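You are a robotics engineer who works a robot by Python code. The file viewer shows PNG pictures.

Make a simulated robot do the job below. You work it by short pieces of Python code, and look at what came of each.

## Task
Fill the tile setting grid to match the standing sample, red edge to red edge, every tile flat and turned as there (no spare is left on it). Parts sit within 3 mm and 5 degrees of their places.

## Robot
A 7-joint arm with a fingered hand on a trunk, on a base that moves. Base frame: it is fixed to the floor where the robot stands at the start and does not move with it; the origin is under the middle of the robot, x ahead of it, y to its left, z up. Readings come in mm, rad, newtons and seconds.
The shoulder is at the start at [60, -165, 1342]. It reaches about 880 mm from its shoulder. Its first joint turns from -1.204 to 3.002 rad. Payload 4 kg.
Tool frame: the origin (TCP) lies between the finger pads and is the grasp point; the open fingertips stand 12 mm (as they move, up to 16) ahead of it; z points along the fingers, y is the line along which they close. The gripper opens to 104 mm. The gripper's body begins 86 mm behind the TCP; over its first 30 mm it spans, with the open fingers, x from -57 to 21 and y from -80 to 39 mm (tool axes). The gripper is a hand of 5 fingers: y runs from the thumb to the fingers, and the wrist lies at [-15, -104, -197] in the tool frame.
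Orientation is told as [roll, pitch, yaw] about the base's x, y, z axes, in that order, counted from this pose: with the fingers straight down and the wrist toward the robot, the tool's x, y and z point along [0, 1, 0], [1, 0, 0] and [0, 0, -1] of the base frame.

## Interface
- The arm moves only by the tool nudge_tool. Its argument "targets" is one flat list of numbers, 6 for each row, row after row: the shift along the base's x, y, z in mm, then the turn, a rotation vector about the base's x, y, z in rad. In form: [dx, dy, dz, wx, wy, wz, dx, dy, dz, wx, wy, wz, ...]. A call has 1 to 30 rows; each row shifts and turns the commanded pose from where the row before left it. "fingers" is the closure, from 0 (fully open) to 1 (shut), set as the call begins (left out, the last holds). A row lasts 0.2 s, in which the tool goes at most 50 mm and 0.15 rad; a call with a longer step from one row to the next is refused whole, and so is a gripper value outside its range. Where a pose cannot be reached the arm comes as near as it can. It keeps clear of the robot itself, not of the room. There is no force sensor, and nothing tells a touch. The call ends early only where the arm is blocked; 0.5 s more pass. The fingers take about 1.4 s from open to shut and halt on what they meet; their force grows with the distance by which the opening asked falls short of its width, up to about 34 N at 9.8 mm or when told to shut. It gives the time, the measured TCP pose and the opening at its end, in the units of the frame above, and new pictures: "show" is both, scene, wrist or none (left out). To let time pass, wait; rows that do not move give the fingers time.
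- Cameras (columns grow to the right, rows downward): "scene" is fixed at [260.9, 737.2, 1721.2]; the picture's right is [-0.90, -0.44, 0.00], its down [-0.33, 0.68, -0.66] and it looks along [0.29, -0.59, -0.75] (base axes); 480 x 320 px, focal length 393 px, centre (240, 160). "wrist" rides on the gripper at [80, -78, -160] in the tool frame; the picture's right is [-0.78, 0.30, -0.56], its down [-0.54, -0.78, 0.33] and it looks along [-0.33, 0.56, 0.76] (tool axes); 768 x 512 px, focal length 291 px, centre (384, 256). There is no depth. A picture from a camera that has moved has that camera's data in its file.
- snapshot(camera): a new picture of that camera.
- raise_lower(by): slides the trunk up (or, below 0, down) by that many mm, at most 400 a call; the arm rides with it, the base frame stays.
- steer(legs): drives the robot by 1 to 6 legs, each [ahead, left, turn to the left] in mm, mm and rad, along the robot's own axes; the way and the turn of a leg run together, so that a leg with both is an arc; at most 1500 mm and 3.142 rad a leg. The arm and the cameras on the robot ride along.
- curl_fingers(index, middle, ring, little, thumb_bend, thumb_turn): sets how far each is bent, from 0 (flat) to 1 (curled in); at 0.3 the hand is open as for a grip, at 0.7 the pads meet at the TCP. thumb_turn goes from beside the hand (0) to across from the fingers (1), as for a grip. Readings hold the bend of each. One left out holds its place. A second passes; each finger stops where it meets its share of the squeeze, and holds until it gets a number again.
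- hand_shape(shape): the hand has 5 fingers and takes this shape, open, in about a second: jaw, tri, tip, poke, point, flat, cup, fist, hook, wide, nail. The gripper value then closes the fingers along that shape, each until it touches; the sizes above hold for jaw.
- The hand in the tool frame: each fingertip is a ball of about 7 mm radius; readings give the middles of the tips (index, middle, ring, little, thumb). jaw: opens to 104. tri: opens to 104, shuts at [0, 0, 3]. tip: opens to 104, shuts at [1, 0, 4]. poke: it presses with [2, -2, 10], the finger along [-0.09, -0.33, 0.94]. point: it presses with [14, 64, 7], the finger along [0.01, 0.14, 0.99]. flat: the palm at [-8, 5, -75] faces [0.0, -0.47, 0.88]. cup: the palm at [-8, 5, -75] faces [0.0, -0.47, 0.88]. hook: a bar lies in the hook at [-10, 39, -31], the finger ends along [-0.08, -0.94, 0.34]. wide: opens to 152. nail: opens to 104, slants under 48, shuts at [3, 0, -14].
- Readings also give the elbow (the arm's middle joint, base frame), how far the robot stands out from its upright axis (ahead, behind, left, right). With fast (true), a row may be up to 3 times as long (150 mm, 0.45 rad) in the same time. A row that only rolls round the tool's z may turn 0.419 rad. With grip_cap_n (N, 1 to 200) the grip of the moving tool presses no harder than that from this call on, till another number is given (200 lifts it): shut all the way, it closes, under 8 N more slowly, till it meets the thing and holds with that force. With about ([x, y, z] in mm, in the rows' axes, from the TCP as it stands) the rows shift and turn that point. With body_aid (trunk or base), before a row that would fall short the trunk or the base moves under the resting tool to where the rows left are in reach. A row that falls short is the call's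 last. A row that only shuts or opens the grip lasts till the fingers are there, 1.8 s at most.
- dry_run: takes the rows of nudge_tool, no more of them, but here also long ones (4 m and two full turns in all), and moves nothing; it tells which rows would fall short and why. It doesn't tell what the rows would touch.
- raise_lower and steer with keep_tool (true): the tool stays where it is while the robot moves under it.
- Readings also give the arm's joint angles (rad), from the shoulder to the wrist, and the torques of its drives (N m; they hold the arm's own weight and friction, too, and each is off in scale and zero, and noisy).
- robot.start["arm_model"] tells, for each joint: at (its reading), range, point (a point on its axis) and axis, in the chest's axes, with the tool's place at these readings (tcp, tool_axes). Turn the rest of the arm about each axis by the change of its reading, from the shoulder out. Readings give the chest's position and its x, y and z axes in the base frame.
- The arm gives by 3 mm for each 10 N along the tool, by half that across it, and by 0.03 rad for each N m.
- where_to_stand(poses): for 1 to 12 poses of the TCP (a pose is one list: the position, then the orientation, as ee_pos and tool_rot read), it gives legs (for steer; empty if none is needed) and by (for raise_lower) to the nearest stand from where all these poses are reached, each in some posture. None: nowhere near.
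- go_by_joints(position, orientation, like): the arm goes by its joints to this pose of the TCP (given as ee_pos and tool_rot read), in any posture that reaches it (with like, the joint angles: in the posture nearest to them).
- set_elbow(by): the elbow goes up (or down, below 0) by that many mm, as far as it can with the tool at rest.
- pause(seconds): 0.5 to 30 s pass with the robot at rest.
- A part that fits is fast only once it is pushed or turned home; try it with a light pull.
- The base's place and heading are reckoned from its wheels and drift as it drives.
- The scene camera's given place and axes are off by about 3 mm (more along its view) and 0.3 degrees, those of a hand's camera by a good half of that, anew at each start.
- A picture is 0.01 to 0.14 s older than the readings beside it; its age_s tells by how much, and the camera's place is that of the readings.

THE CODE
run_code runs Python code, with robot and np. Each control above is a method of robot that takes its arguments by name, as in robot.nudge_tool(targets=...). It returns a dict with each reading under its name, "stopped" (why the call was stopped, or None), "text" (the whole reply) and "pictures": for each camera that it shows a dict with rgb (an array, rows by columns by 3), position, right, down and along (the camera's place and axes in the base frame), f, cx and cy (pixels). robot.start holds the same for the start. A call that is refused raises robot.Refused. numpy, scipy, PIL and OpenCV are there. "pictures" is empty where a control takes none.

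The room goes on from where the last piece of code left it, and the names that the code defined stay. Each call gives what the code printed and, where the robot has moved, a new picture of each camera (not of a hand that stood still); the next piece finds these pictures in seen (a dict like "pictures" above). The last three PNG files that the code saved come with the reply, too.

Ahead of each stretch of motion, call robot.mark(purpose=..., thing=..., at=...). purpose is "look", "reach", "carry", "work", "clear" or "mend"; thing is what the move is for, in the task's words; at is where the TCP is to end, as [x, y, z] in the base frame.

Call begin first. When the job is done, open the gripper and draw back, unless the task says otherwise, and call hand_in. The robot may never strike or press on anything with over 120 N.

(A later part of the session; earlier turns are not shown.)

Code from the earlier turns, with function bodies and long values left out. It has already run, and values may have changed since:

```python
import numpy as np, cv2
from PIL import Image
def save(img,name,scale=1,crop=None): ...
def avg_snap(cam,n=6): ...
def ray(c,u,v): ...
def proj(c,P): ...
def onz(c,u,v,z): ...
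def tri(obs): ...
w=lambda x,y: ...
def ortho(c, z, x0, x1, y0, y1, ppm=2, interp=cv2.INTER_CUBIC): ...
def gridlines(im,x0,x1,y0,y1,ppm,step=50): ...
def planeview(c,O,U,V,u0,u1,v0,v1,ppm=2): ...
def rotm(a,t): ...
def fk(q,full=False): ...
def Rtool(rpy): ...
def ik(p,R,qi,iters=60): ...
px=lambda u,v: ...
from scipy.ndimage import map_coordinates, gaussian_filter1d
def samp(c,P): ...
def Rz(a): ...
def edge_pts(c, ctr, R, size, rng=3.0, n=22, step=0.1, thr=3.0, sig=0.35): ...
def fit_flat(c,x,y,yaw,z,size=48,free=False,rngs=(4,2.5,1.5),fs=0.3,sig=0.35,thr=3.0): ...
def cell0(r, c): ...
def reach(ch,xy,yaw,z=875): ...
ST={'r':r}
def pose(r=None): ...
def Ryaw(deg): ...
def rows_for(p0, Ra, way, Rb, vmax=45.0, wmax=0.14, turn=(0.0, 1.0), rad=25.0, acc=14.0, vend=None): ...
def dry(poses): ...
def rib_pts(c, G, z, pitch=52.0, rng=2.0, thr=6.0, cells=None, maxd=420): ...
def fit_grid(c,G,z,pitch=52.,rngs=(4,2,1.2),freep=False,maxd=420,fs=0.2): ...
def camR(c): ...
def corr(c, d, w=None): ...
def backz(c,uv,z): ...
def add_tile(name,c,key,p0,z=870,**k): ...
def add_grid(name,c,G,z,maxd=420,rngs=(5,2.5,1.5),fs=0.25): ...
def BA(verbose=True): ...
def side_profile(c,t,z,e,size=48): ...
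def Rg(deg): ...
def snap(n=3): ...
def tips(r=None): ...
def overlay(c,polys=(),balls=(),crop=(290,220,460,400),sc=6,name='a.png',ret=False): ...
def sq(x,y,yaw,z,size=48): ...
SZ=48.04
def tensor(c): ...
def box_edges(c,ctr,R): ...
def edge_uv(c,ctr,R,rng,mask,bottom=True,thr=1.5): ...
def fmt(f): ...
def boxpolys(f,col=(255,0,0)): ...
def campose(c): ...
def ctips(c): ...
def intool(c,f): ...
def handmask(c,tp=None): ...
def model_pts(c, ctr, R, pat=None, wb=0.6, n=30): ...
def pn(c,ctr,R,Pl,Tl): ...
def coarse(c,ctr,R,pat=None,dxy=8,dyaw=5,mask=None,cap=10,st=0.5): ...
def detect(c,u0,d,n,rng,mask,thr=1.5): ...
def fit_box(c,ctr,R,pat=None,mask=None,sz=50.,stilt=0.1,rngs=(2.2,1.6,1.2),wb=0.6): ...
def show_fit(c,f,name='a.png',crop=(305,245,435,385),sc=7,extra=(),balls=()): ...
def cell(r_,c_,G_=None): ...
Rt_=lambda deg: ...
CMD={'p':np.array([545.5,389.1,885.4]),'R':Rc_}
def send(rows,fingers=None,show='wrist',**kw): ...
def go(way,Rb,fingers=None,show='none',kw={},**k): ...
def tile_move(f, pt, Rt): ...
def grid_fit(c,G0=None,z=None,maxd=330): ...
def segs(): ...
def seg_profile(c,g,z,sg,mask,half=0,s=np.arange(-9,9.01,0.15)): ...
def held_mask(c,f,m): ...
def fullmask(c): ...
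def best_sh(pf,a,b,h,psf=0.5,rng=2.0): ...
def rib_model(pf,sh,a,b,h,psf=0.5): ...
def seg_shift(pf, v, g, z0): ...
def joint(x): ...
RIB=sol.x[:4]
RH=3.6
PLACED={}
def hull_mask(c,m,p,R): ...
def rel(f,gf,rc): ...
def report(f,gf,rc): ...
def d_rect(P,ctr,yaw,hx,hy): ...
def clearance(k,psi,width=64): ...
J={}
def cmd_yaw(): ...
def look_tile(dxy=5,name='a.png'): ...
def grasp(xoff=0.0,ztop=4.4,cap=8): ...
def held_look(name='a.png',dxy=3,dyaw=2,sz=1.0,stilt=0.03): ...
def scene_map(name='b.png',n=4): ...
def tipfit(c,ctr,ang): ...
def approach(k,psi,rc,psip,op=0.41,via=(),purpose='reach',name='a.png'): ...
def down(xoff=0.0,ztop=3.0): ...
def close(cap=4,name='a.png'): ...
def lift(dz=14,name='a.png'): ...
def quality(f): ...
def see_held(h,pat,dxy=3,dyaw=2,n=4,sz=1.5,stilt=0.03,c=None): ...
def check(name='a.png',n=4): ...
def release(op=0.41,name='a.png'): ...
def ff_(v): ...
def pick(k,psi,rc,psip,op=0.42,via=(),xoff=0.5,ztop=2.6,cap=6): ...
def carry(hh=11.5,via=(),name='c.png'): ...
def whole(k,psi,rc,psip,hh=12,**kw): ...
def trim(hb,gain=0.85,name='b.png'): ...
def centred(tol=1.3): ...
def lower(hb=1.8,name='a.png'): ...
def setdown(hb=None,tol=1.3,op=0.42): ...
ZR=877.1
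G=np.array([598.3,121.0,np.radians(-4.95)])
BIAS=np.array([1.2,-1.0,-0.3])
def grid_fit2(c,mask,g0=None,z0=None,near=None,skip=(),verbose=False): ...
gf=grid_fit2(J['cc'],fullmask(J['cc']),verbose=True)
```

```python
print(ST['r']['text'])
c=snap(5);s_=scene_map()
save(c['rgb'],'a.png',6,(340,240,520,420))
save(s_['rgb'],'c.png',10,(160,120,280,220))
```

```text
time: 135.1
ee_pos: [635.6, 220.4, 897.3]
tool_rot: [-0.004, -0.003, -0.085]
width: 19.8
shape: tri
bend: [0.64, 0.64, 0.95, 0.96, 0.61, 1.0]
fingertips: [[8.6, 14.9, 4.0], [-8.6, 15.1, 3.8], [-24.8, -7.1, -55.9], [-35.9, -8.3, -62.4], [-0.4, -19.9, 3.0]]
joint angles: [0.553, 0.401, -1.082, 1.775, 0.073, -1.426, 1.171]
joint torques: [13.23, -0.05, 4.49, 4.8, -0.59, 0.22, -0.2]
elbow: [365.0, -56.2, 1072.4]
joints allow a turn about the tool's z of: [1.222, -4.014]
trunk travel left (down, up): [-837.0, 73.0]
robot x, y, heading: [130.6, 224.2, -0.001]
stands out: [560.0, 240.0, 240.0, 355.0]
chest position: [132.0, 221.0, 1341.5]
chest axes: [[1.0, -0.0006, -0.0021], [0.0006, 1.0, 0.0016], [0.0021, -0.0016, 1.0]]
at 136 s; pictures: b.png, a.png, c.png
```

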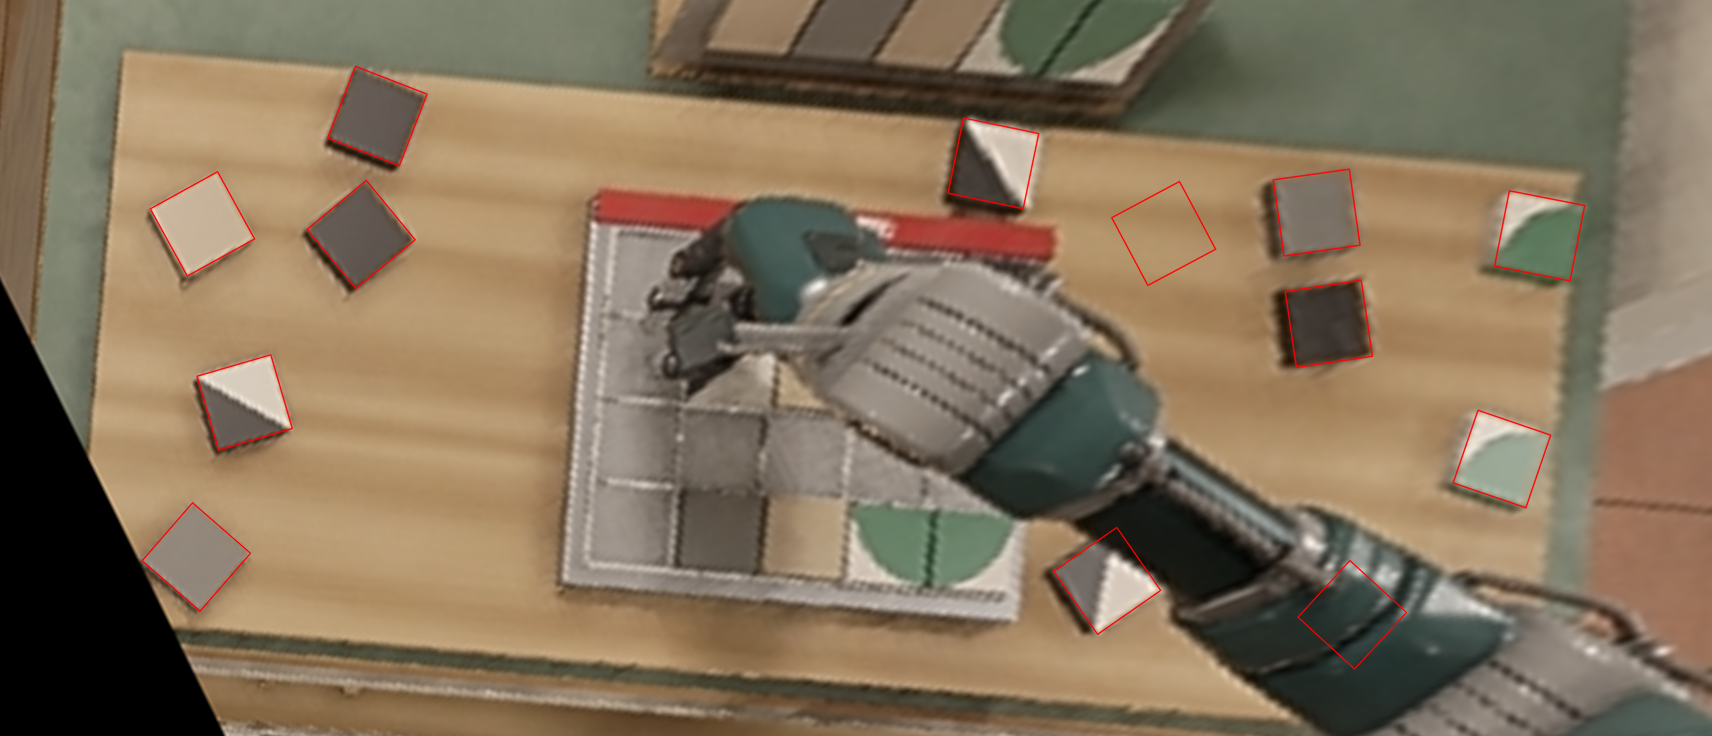

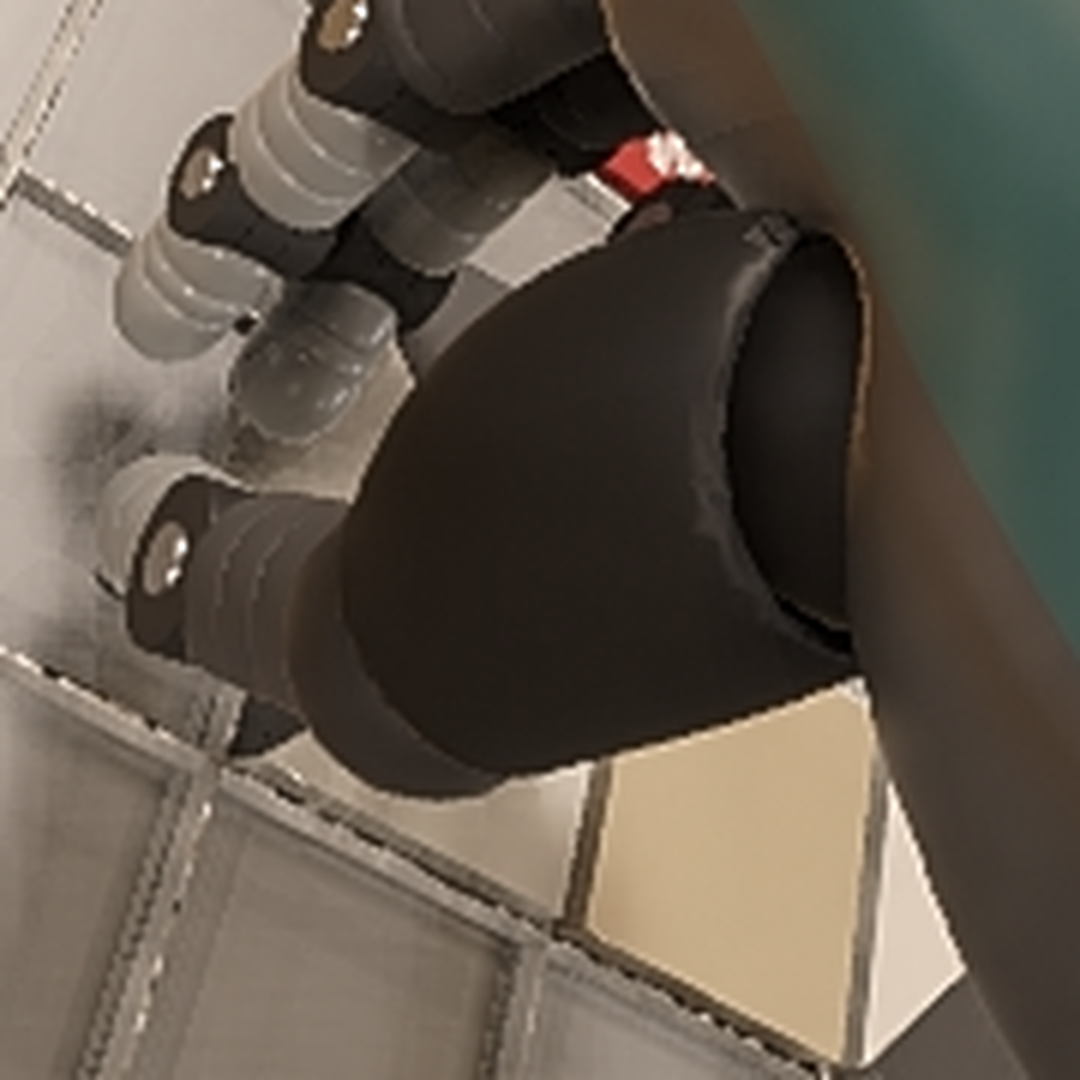

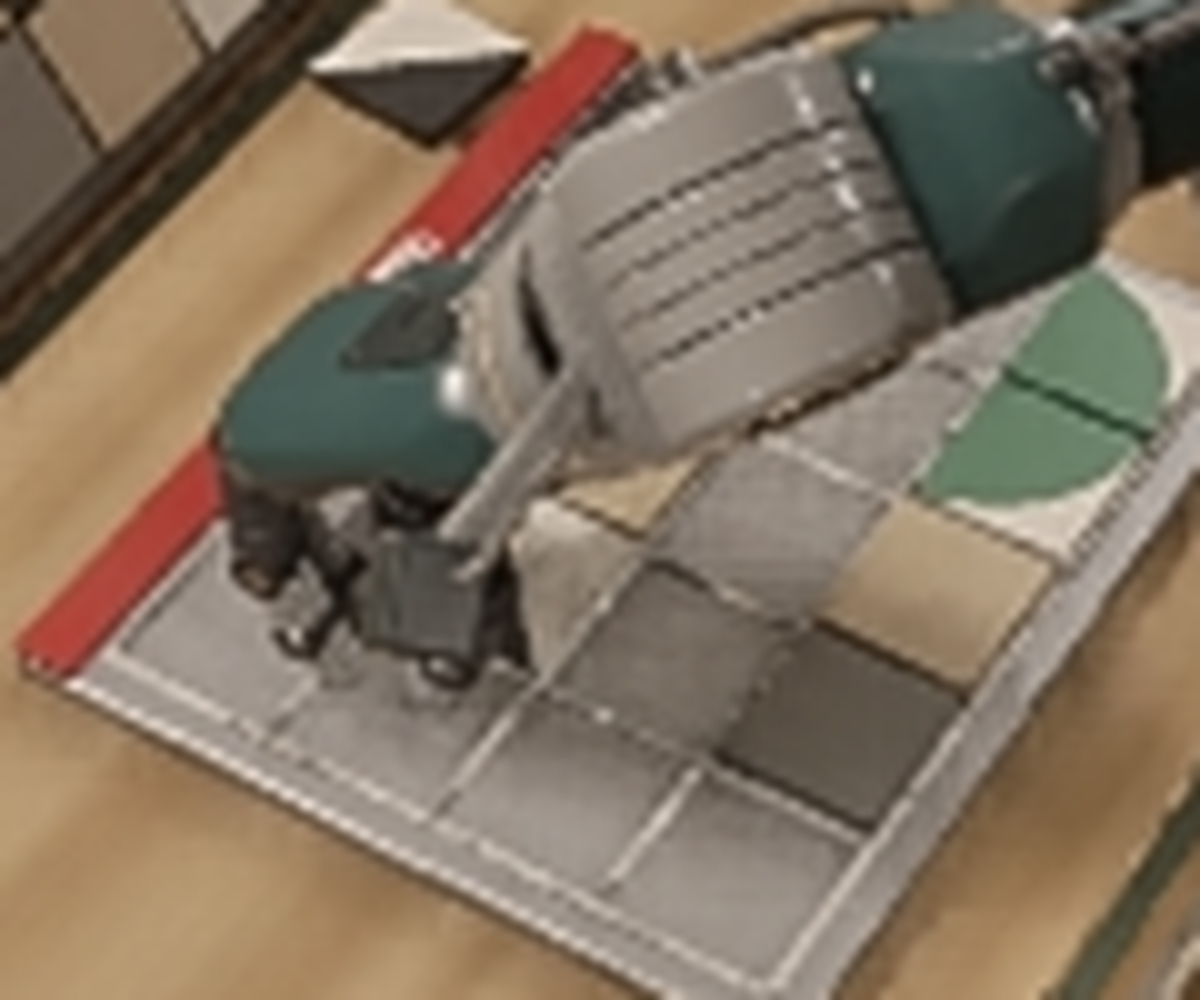

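```python
for z in (884,889):
    o=ortho(c,z,600,730,110,250,6); Image.fromarray(gridlines(o,600,730,110,250,6,10)).save('a.png' if z==884 else 'b.png')
o=ortho(s_,886,580,730,90,260,6); Image.fromarray(gridlines(o,580,730,90,260,6,10)).save('c.png')
print(cell(1,1),cell(0,1),cell(1,0))
```

```text
[628.68992081 170.56261407] [680.49598039 166.07572305] [633.17681183 222.36867364]
at 136 s; pictures: a.png, b.png, c.png
```

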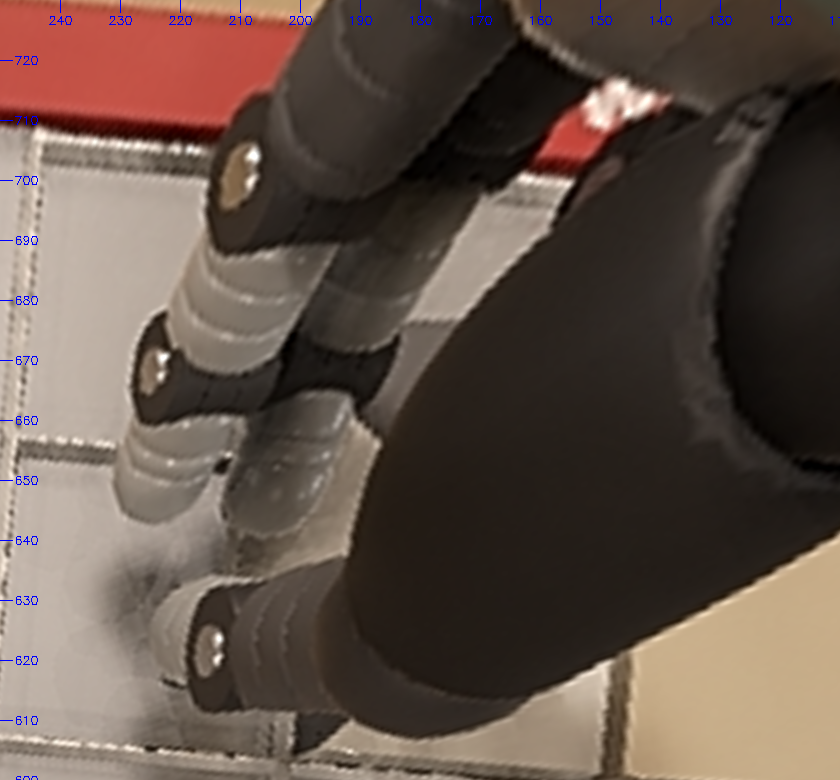

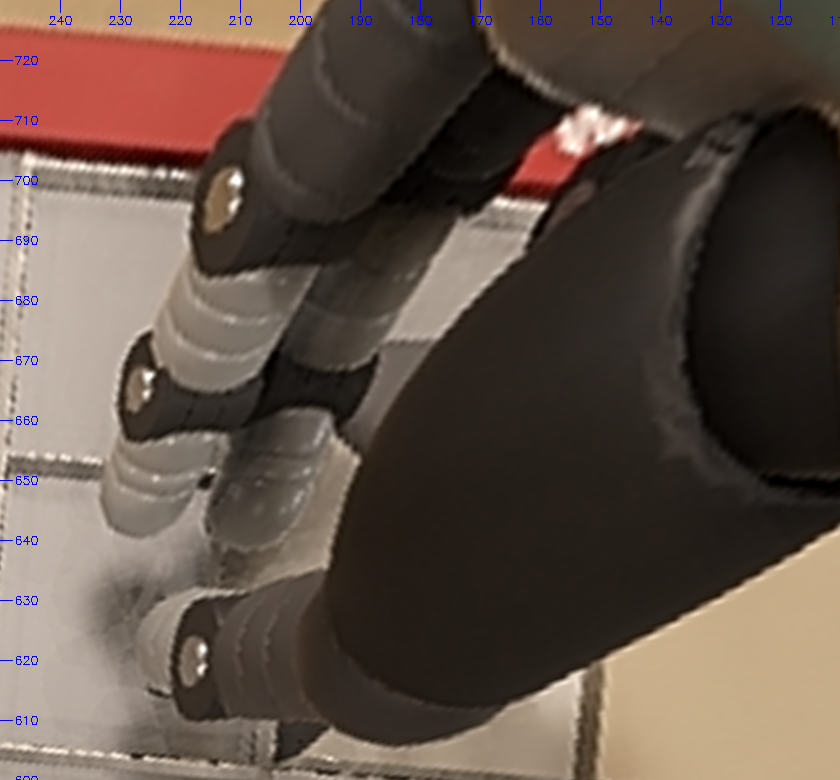

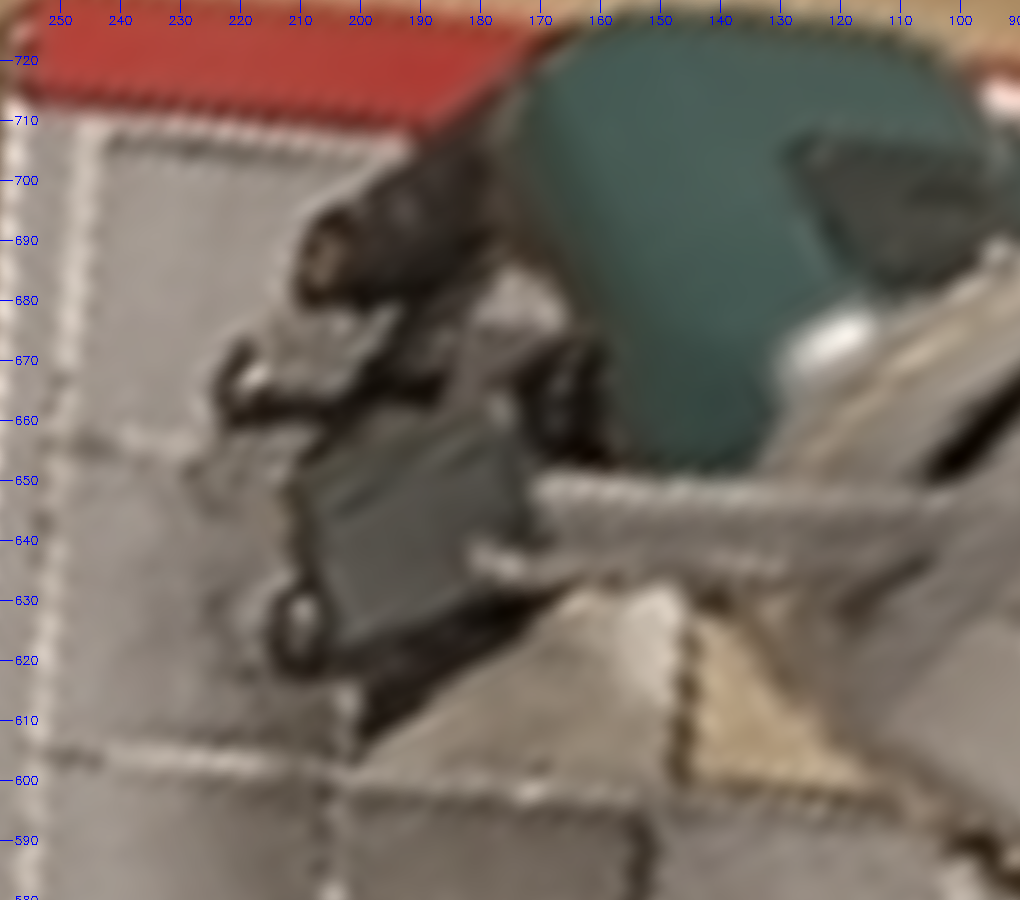

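```python
robot.mark(purpose="mend",thing="fallen diagonal tile",at=[649.,186.,892.])
go([CMD['p']+[0,3,22],[649,186,921],[649,186,915]],Ryaw(0),fingers=0.42,vmax=14,acc=8,rad=10)
c=snap(4);m=handmask(c,ctips(c));pat=J['pat']
b=coarse(c,np.array([649,186,889.]),Rz(0),pat,dxy=9,dyaw=9,mask=m);f=fit_box(c,b[1],b[2],pat,m,sz=2,stilt=0.05);h=intool(c,f)
print(b[0],fmt(f),h[0].round(2));J.update(f=f,h=h,c=c,score=b[0]);show_fit(c,f,'a.png',sc=6,crop=(290,235,440,385));
```

```text
t 137.2 rows 6 at [647.6 184.7 915.7] meas-cmd [-1.4 -1.3  0.7] [-0.06 -0.    0.23] w 59.5
0.6980944257729828 p [647.95 186.32 889.16] yaw -4.97 tilt [ 0.7 -0.3] n [30, 30, 19, 22, 47, 28] med 0.08 sd [0.23 0.2  0.54] [ 0.32 -0.26 26.43]
at 137 s; pictures: scene, wrist, a.png
```

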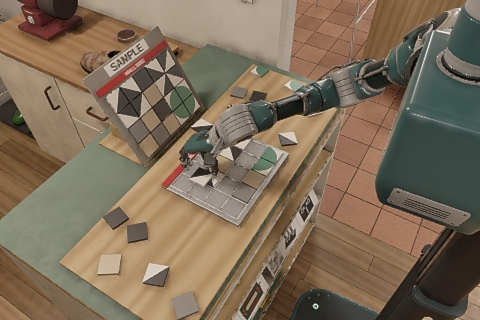

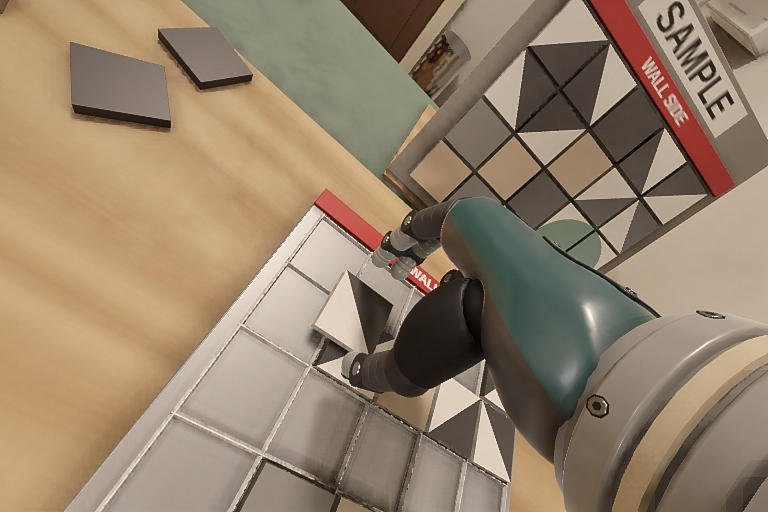

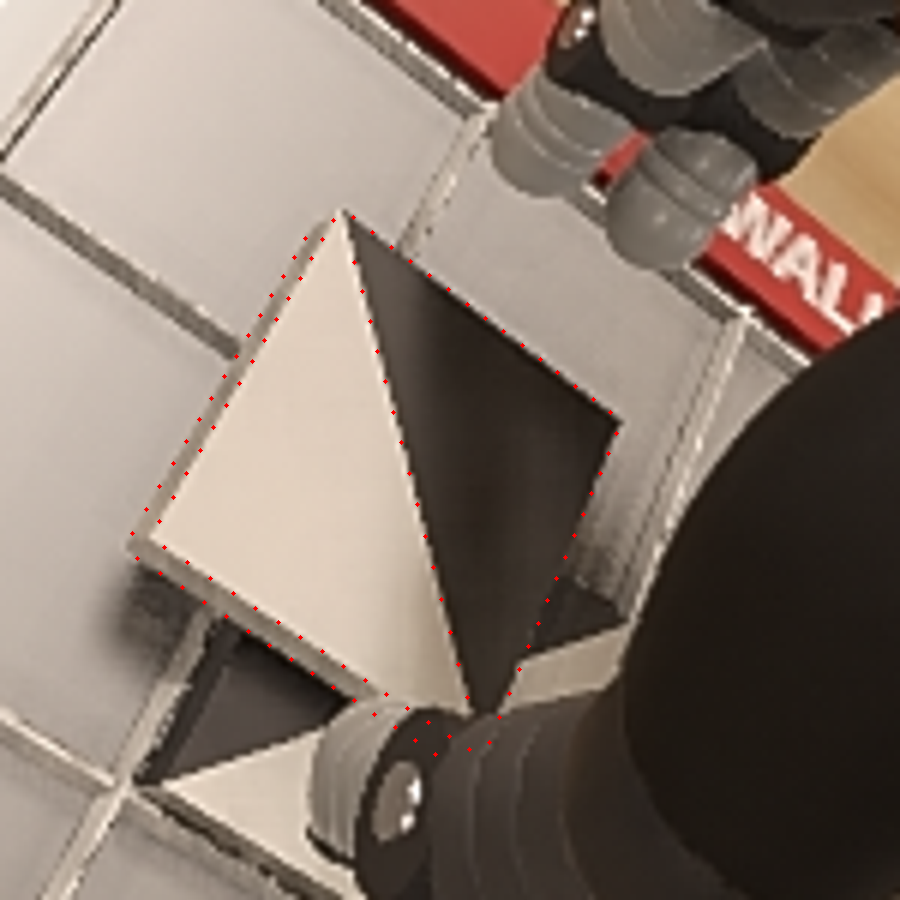

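```python
def close(cap=6,name='a.png'):
    r=send([[0]*6],fingers=1.0,show='none',grip_cap_n=cap);print('  tips',r['fingertips'],r['bend'])
    for i in range(2):
        t=np.array(r['fingertips'])
        if r['width']<44.3 and abs(t[0,1]-t[1,1])<2.2:break
        r=send([[0]*6]*2,show='none');print('  tips',r['fingertips'],r['bend'])
    c,f,h=see_held(J['h'],J['pat'],dxy=6,dyaw=3,sz=0.5,stilt=0.01);J.update(f=f,h=h,c=c);print('  gripped',fmt(f),'in tool',h[0].round(2))
    if name: show_fit(c,f,name,sc=4)
p,R=campose(c);Rb=Ryaw(f['yaw']);pc=CMD['p']+f['p']-(p+Rb@np.array([-0.3,-0.3,3.0]))
go([pc+[0,0,12],pc],Rb,turn=(0,0.5),rad=4,acc=6)
p,R=campose(c)
c,f,h=see_held((np.array([-0.3,-0.3,3.2]),Rb.T@f['R']),pat,dxy=5,dyaw=2,sz=1.0,stilt=0.01);J.update(f=f,h=h,c=c);print(fmt(f),h[0].round(2))
assert h[0][2]<4.1 and abs(h[0][1])<3
close(cap=6,name='b.png')
assert 38<ST['r']['width']<44.5 and J['h'][0][2]<4.1
rc=J['rc'];h=J['h'];Rb=Rz(G[2]+J['q']*np.pi/2)@h[1].T;pc=np.r_[cell(*rc),ZR-RH+8+12]+BIAS-Rb@h[0]
robot.mark(purpose="carry",thing=J['name'],at=[float(pc[0]),float(pc[1]),889.])
r=go([CMD['p']+[0,0,12],pc+[0,0,8],pc],Rb,vmax=15,acc=5,rad=8)
assert r['width']>35
held_look('c.png')
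```

```text
t 138.5 rows 4 at [647.6 185.8 890.3] meas-cmd [-1.5 -0.7 -1.3] [ 0.12  0.1  -0.02] w 60.1
p [647.87 187.2  889.51] yaw -4.89 tilt [ 0.5 -0.2] n [30, 30, 21, 9, 48, 27] med 0.09 sd [0.18 0.19 0.41] [-0.16  0.48  2.24]
 t 140.0 rows 1 at [647.6 186.  890.7] meas-cmd [-1.5 -0.5 -0.9] [0.12 0.1  0.04] w 42.8
  tips [[9.3, 27.4, 3.7], [-7.8, 26.2, 4.0], [-25.1, -7.3, -60.5], [-35.7, -7.2, -66.5], [-0.8, -32.6, 2.6]] [0.55, 0.55, 0.98, 0.99, 0.53, 1.0]
  gripped p [643.28 187.44 890.11] yaw -6.75 tilt [0.5 0. ] n [12, 30, 10, 0, 39, 25] med 0.07 sd [0.18 0.17 0.38] in tool [-0.51 -4.02  2.08]
 t 141.6 rows 6 at [637.2 222.  896.1] meas-cmd [-1.2  0.4  0.8] [0.1  0.24 0.19] w 42.3
  grid [598.4  122.47] -4.79 z 878.85 n (6, 4, 0, 11) sd [0.56 0.26 0.43] | tile off [ 0.63 -2.1 ] above floor 10.05 yaw -0.38 tilt [-0.1 -1.4] n [12, 30, 10, 0, 39, 25] med 0.10 sd [0.27 0.25 0.58]
  in tool [-0.39 -4.19  2.15] change [ 0.11 -0.17  0.07]
at 142 s; pictures: scene, wrist, b.png, c.png
```

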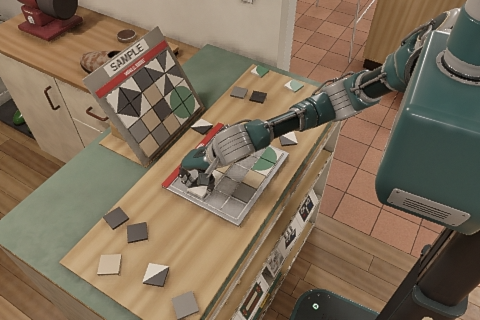

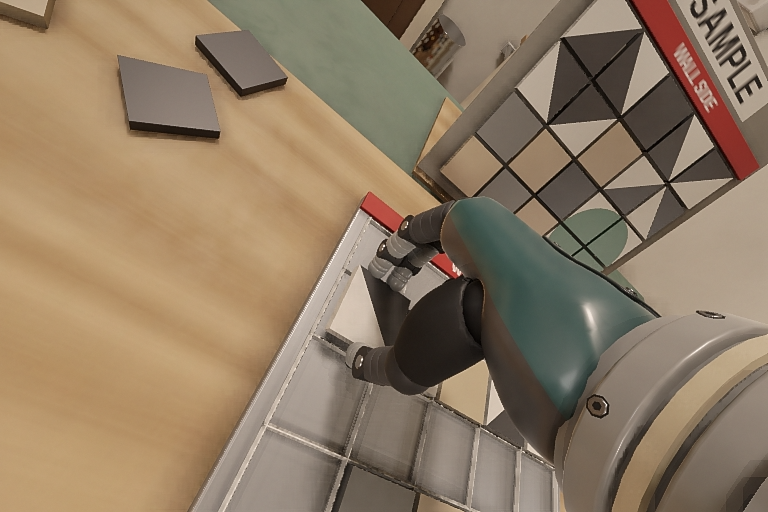

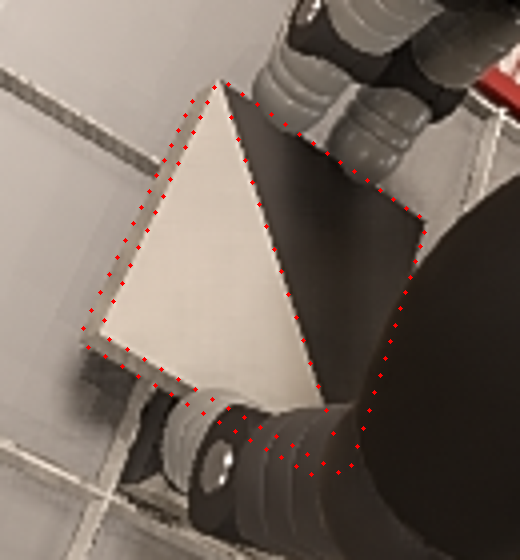

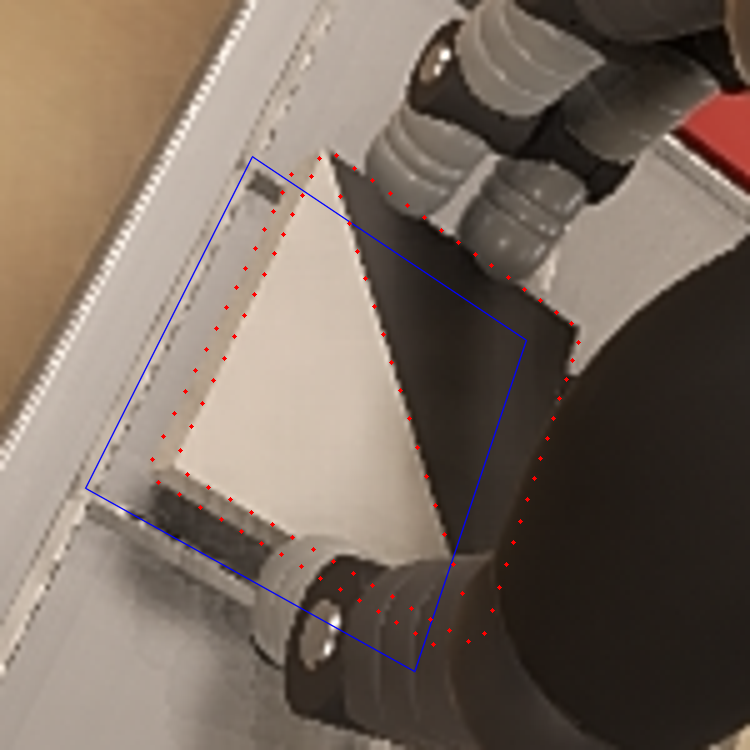

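```python
c=J['c'];gf=grid_fit2(c,held_mask(c,J['f'],fullmask(c)),verbose=True)
def draw_grid(c,g,z,name,crop=(180,170,580,512),sc=3):
    polys=[(sq(*cell(r_,c_,g),g[2],z,52),(0,0,255)) for r_ in range(4) for c_ in range(5)]
    overlay(c,polys,crop=crop,sc=sc,name=name)
draw_grid(c,gf['g'],gf['zf'](cell(1,0)),'a.png')
o=ortho(c,877.1,520,740,60,280,5); Image.fromarray(gridlines(o,520,740,60,280,5,10)).save('b.png')
```

```text
('rib', 0, -1, 2) -0.00/0.53; ('rib', 1, -1.5, -0.5) -0.07/0.60; ('rib', 1, -0.5, -0.5) -0.27/0.59; ('rib', 1, 1.5, -0.5) -1.09/0.60; ('rib', 1, 2.5, -1.5) -0.79/0.56; ('rib', 1, 2.5, -0.5) -1.40/0.56; ('rib', 1, 2.5, 1.5) -0.61/0.51; ('edge', 1, 140.4, -45) 0.54/0.35; ('edge', 1, 140.4, 0) 0.31/0.35; ('edge', 1, 140.4, 45) 0.28/0.35; ('edge', 1, 140.4, 85) 0.17/0.35
at 142 s; pictures: a.png, b.png
```

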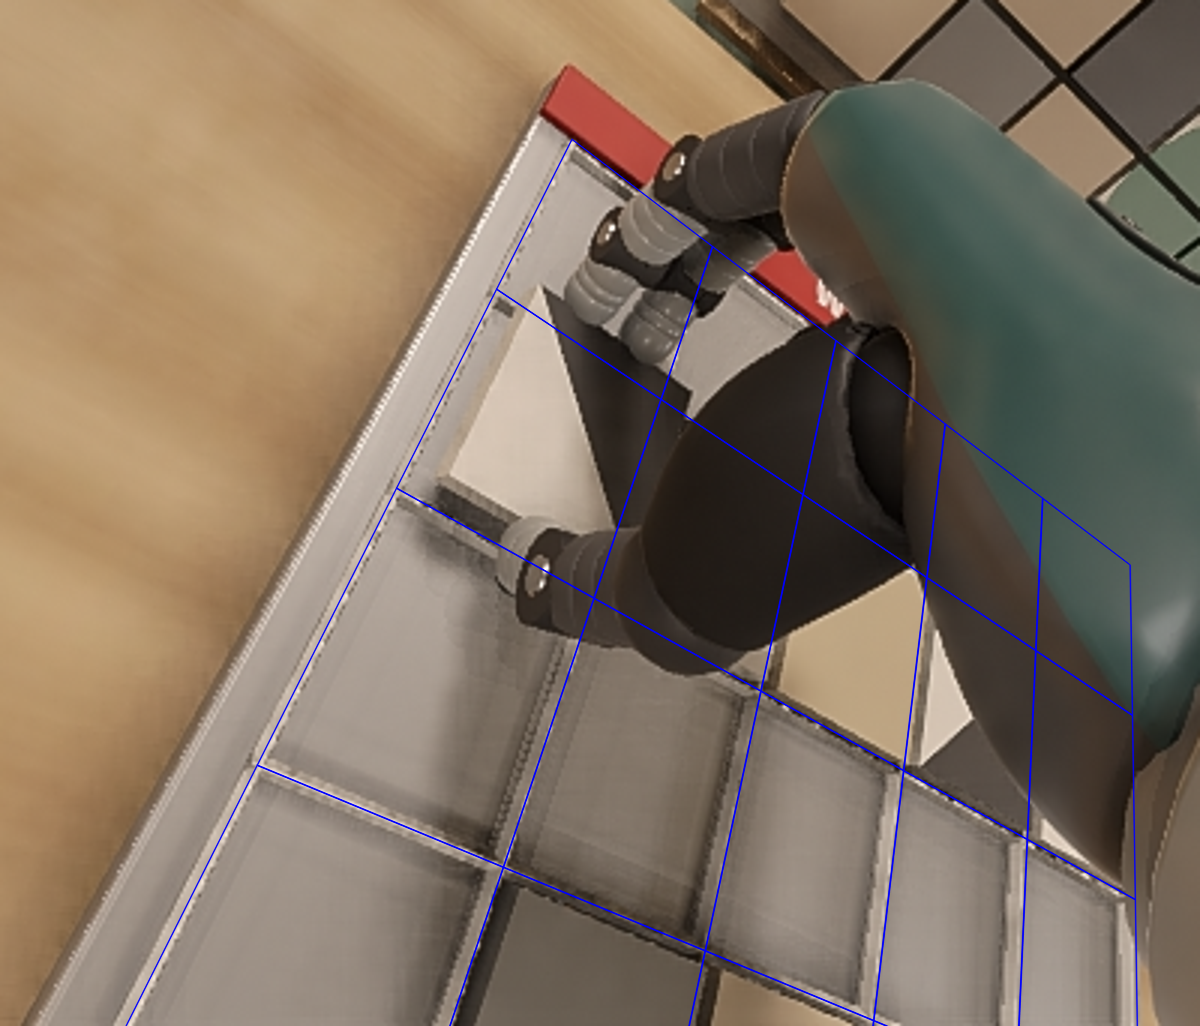

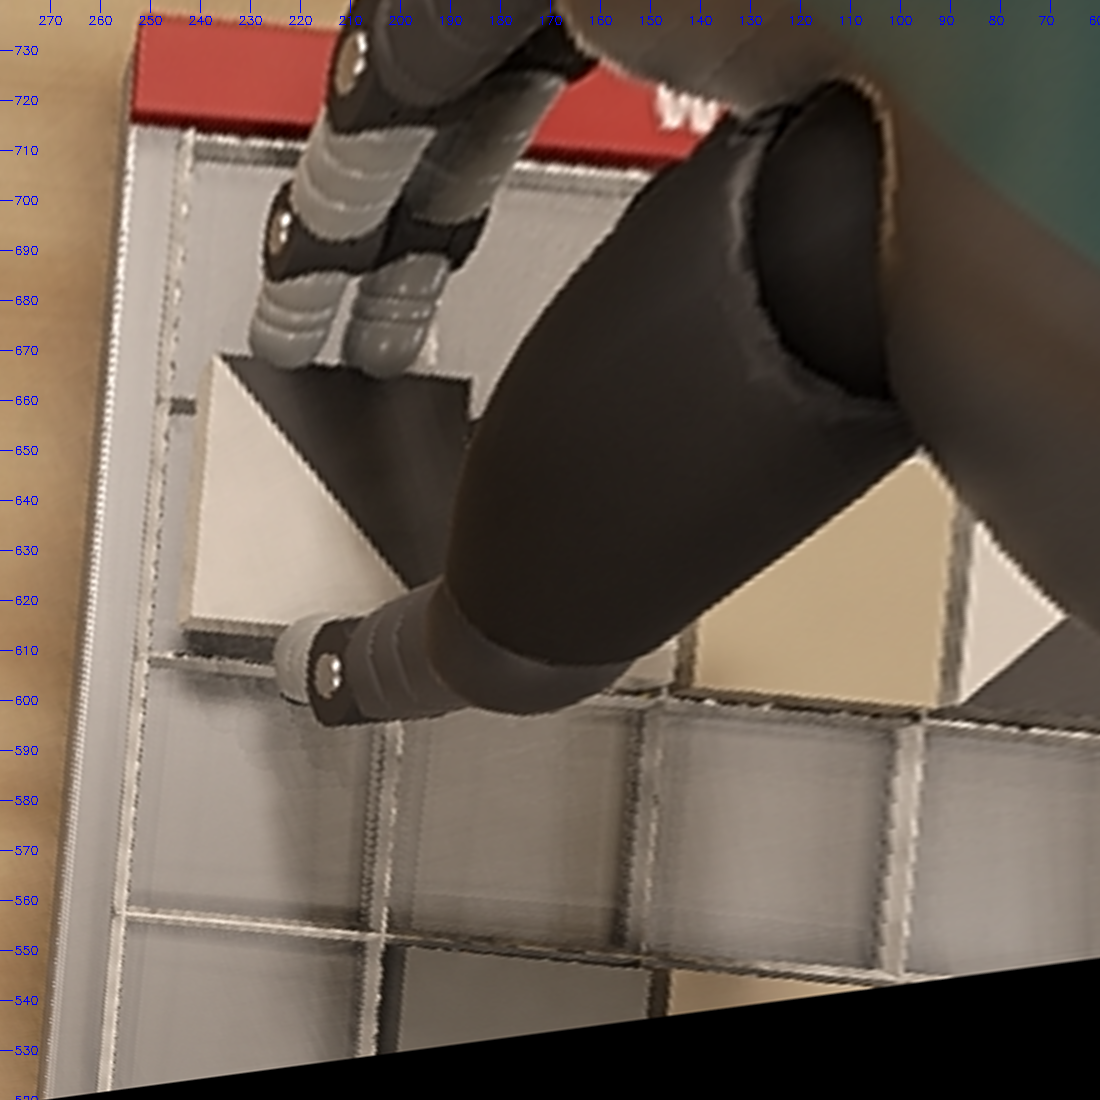

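```python
def seg_profile(c,g,z,sg,mask,part=None,s=np.arange(-9,9.01,0.15)):
    ax,i,j=sg;R=Rz(g[2]);P0=np.array([g[0],g[1],z])+R[:,ax]*i*52+R[:,1-ax]*(j*52)
    t=np.arange(-22,22.01,0.5)
    P=P0+R[:,1-ax]*t[:,None,None]+R[:,ax]*s[None,:,None]
    if ((P-c['position'])@c['along']).min()<30:return None
    uv=proj(c,P);H_,W_=c['rgb'].shape[:2];d=P0-c['position'];k=d@R[:,ax]/-d[2]
    sn=s*(1 if k>=0 else -1);core=(sn>-1.6-abs(k)*3.6-2.5)&(sn<3.2)
    ok=(uv[:,core,0]>3).all(1)&(uv[:,core,0]<W_-3).all(1)&(uv[:,core,1]>3).all(1)&(uv[:,core,1]<H_-3).all(1)
    if mask is not None:
        iu=np.clip(uv.astype(int),0,[W_-1,H_-1]);ok&=~(mask[iu[...,1],iu[...,0]][:,core]>0).any(1)
    if (ok&(np.abs(t)<19)).sum()>=14: ok&=np.abs(t)<19
    if ok.sum()<7:return None
    u0=proj(c,P0);dt=proj(c,P0+R[:,1-ax])-u0;dn=proj(c,P0+R[:,ax])-u0;dt/=np.linalg.norm(dt);pxmm=abs(dn[0]*dt[1]-dn[1]*dt[0])
    return dict(s=s,y=samp(c,P[ok]).mean((0,2)),k=k,pxmm=pxmm,P=P0+R[:,1-ax]*t[ok].mean(),ax=ax,i=i,j=j,N=R[:,ax],L=ok.sum()*0.5)
def grid_pass(c,mask,g0,z0,skip,rng):
    m=mask.copy()
    for rc in list(PLACED)+list(skip): hull_mask(c,m,np.r_[cell(*rc,g0),z0-RH+8],Rz(g0[2]))
    PFs=[p for p in (seg_profile(c,g0,z0,sg,m) for sg in segs()) if p is not None and p['pxmm']>0.7 and not(p['ax']==0 and p['i']==2)]
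    M=[]
    for p in PFs:
        sh,E,cur=best_sh(p,*RIB,rng=rng);co=rib_model(p,sh,*RIB)[1]
        if abs(sh)>rng-0.15:continue
        con=max(min(co[0],co[2])-co[1],(min(co[2],co[4])-co[3]) if abs(p['k'])<0.25 else 0)
        if con<20 and abs(p['k'])>0.25 and co[1]>co[0]-10:continue
        M.append((p['P'],p['N'],p['k'],sh,0.08+(0.45 if con<20 else 0)+0.15*np.sqrt(E)/max(con,10)+(0.12 if p['L']<10 else 0),('rib',p['ax'],p['i'],p['j'])))
    R=Rz(g0[2]);s=np.arange(-4,4.01,0.1)
    def prof(P0,N,T,hl,s,mm,minl=6):
        d=P0-c['position']
        if d@c['along']<60 or np.linalg.norm(d)>320:return None
        t=np.arange(-hl,hl+.01,0.5);P=P0+T*t[:,None,None]+N*s[None,:,None];u=proj(c,P).astype(int)
        ok=(u.min((1,2))>2)&(u[...,0].max(1)<765)&(u[...,1].max(1)<509);u=np.clip(u,0,[767,511]);ok&=~(mm[u[...,1],u[...,0]][:,10:-10]>0).any(1)
        if ok.sum()<2*minl:return None
        gr=np.linalg.norm(gaussian_filter1d(samp(c,P[ok]).mean(0),3,axis=0,order=1,mode='nearest'),axis=1)*10
        return gr,P0+T*t[ok].mean(),d@N/-d[2]
    for ax,off,dz,js,sg in ((1,140.4,-RH,(-90,-45,0,45,85),.35),(1,-140.4,-RH,(-90,-45,0,45,85),.4),(0,-115.75,-RH,(-120,-60,0,60,120),.3),(0,105.2,0,(-104,-52,0,52,104),.4)):
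        for j in js:
            o=prof(np.r_[g0[:2],z0+dz]+R[:,ax]*off+R[:,1-ax]*j,R[:,ax],R[:,1-ax],19,s,m)
            if o is None:continue
            gr,P,k=o;i=gr.argmax()
            if gr[i]<60 or abs(s[i])>rng+.5 or (off==105.2 and not 0.5<k<1.7):continue
            M.append((P,R[:,ax],k,s[i],sg,('edge',ax,off,j)))
    s=np.arange(-4.5,3.01,0.1);mt=mask.copy()
    for rc in skip: hull_mask(c,mt,np.r_[cell(*rc,g0),z0-RH+8],Rz(g0[2]))
    for rc,d in PLACED.items():
        if rc in skip:continue
        p0=np.r_[cell(*rc,g0)+d.get('off',0),z0-RH+8];Rq=Rz(g0[2])
        for ax in (0,1):
            for sg_ in (1,-1):
                N=Rq[:,ax]*sg_;o=prof(p0+N*SZ/2,N,Rq[:,1-ax],17,s,mt,8)
                if o is None:continue
                gr,P,k=o;pk=[i for i in range(3,len(s)-3) if gr[i]>=gr[i-1] and gr[i]>gr[i+1] and gr[i]>max(12,0.25*gr.max())]
                if not pk or gr[pk[0]]<22 or abs(s[pk[0]])>rng:continue
                M.append((P,N,k,s[pk[0]],0.45,('tile',ax,sg_,*rc)))
    return M
def grid_fit2(c,mask,g0=None,z0=None,near=None,skip=(),verbose=False):
    gp=(G if g0 is None else g0).copy();zp=ZR if z0 is None else z0;g=gp.copy();z=zp
    for rng in (3.0,1.5):
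        M=grid_pass(c,mask,g,z,skip,rng)
        A=np.array([[N[0],N[1],N[:2]@np.array([-(P[1]-g[1]),P[0]-g[0]]),k,k*(P[0]-g[0]),k*(P[1]-g[1])] for P,N,k,*_ in M]);b=np.array([m_[3] for m_ in M]);sig=np.array([m_[4] for m_ in M]);tag=[m_[5] for m_ in M]
        ps=np.array([1.3,1.3,.003,0.8,.002,.002]);Pr=np.diag(1/ps);pb=np.r_[gp-g,zp-z,0,0]/ps;w=np.ones(len(b))
        for it in range(12):
            W=w/sig;MM=np.vstack([A*W[:,None],Pr]);v=np.linalg.lstsq(MM,np.r_[b*W,pb],rcond=None)[0]
            w=1/np.sqrt(1+((A@v-b)/(sig*1.5+max(0,1-it/5)))**2)
        g=g+v[:3];z=z+v[3]
    res=b-A@v;C=np.linalg.inv(MM.T@MM)
    if verbose: print('; '.join(f'{t} {r_:.2f}/{s_:.2f}' for t,r_,s_ in zip(tag,res,sig)))
    zf=lambda xy:z+v[4:]@(np.array(xy)[:2]-g[:2])
    ok=np.abs(res)<2.2*sig
    return dict(g=g,zf=zf,n=tuple(int(sum(o and t[0]==kk for o,t in zip(ok,tag))) for kk in('rib','edge','tile'))+(len(b),),sd=np.sqrt(np.diag(C))[[0,1,3]],v=v)
gf=grid_fit2(c,held_mask(c,J['f'],fullmask(c)),verbose=True);report(J['f'],gf,(1,0));print(cell(1,0,gf['g']))
draw_grid(c,gf['g'],gf['zf'](cell(1,0)),'a.png')
```

```text
('rib', 0, -1, 2) 0.45/0.59; ('rib', 1, 2.5, 0.5) -0.67/0.59; ('rib', 1, 2.5, 1.5) -0.59/0.56; ('edge', 1, 140.4, -90) 0.21/0.35; ('edge', 1, 140.4, -45) 0.20/0.35; ('edge', 1, 140.4, 0) 0.08/0.35; ('edge', 1, 140.4, 45) 0.17/0.35; ('edge', 1, 140.4, 85) 0.25/0.35; ('edge', 0, 105.2, 104) -0.32/0.40; ('tile', 0, -1, 1, 3) 1.04/0.45; ('tile', 1, 1, 1, 3) -0.21/0.45; ('tile', 0, -1, 1, 2) 0.01/0.45; ('tile', 1, -1, 1, 2) 0.21/0.45; ('tile', 0, 1, 3, 1) 0.49/0.45; ('tile', 1, 1, 3, 1) -1.41/0.45
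  grid [597.49 122.43] -5.03 z 877.26 n (3, 6, 4, 15) sd [0.27 0.2  0.32] | tile off [ 1.1  -1.87] above floor 11.64 yaw -0.14 tilt [-0.1 -1.4] n [12, 30, 10, 0, 39, 25] med 0.10 sd [0.27 0.25 0.58]
[632.51300411 223.75116054]
at 142 s; pictures: a.png
```

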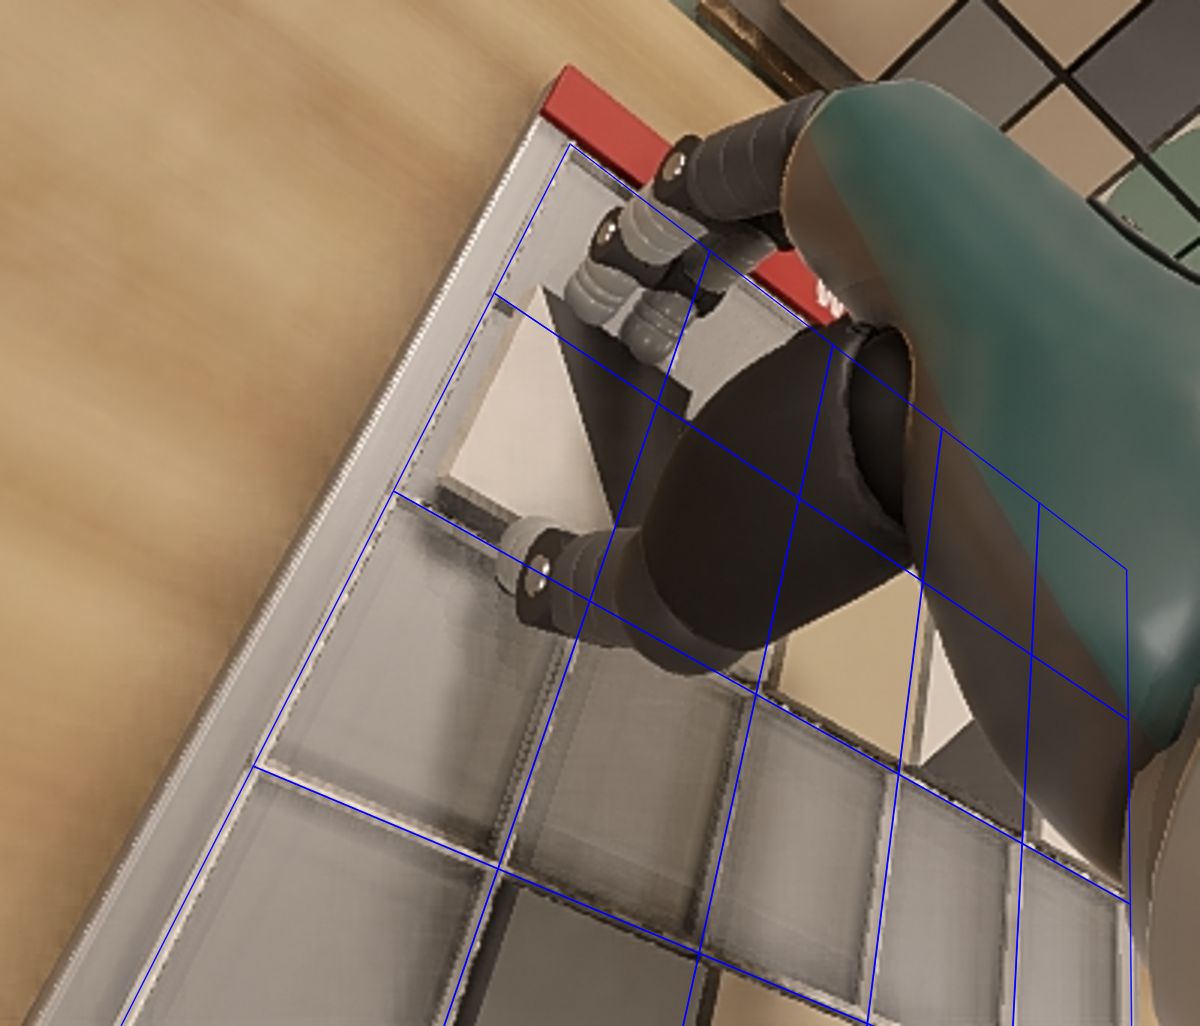

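```python
_gp=grid_pass
def grid_pass(c,mask,g0,z0,skip,rng):
    out=[]
    for P,N,k,b,sg,t in _gp(c,mask,g0,z0,skip,rng+0.0):
        if t[0]=='edge' and t[1]==1 and k*np.sign(t[2])<-0.03: b-=1.35*np.sign(t[2])
        out.append((P,N,k,b,sg,t))
    return out
gf=grid_fit2(c,held_mask(c,J['f'],fullmask(c)),verbose=True);report(J['f'],gf,(1,0));xy=cell(1,0,gf['g']);print(xy)
assert np.abs(xy-[632.6,222.6]).max()<0.5
J['gf']=gf
lower(4.9,name='b.png')
draw_grid(J['c'],J['gf']['g'],J['gf']['zf'](cell(1,0)),'a.png')
```

```text
('rib', 0, -1, 2) 0.21/0.58; ('rib', 1, 2.5, 0.5) 0.41/0.60; ('rib', 1, 2.5, 1.5) 0.44/0.56; ('edge', 1, 140.4, -90) 0.09/0.35; ('edge', 1, 140.4, -45) -0.02/0.35; ('edge', 1, 140.4, 0) -0.13/0.35; ('edge', 1, 140.4, 45) -0.04/0.35; ('edge', 1, 140.4, 85) -0.05/0.35; ('edge', 0, 105.2, 104) 0.03/0.40; ('tile', 0, -1, 1, 3) 1.11/0.45; ('tile', 1, 1, 1, 3) 0.03/0.45; ('tile', 0, -1, 1, 2) 0.11/0.45; ('tile', 1, -1, 1, 2) -0.14/0.45; ('tile', 0, 1, 3, 1) 0.19/0.45; ('tile', 1, 1, 3, 1) -0.47/0.45
  grid [597.69 121.15] -4.99 z 876.62 n (3, 6, 5, 15) sd [0.26 0.19 0.3 ] | tile off [ 0.86 -0.63] above floor 12.28 yaw -0.19 tilt [-0.1 -1.4] n [12, 30, 10, 0, 39, 25] med 0.10 sd [0.27 0.25 0.58]
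[632.63851397 222.4947637 ]
  delta [-0.81  0.7  -7.38] [-0.  0.  0.]
 t 142.5 rows 3 at [636.9 222.6 888.6] meas-cmd [-0.7  0.3  0.7] [0.21 0.23 0.19] w 42.3
  grid [596.38 120.2 ] -4.99 z 876.19 n (2, 6, 5, 14) sd [0.26 0.19 0.29] | tile off [0.71 0.47] above floor 5.39 yaw 0.01 tilt [-0.5 -1.6] n [11, 30, 10, 0, 41, 25] med 0.08 sd [0.22 0.19 0.45]
  in tool [-0.41 -4.08  2.26] change [-0.01  0.11  0.11]
at 143 s; pictures: scene, wrist, b.png, a.png
```

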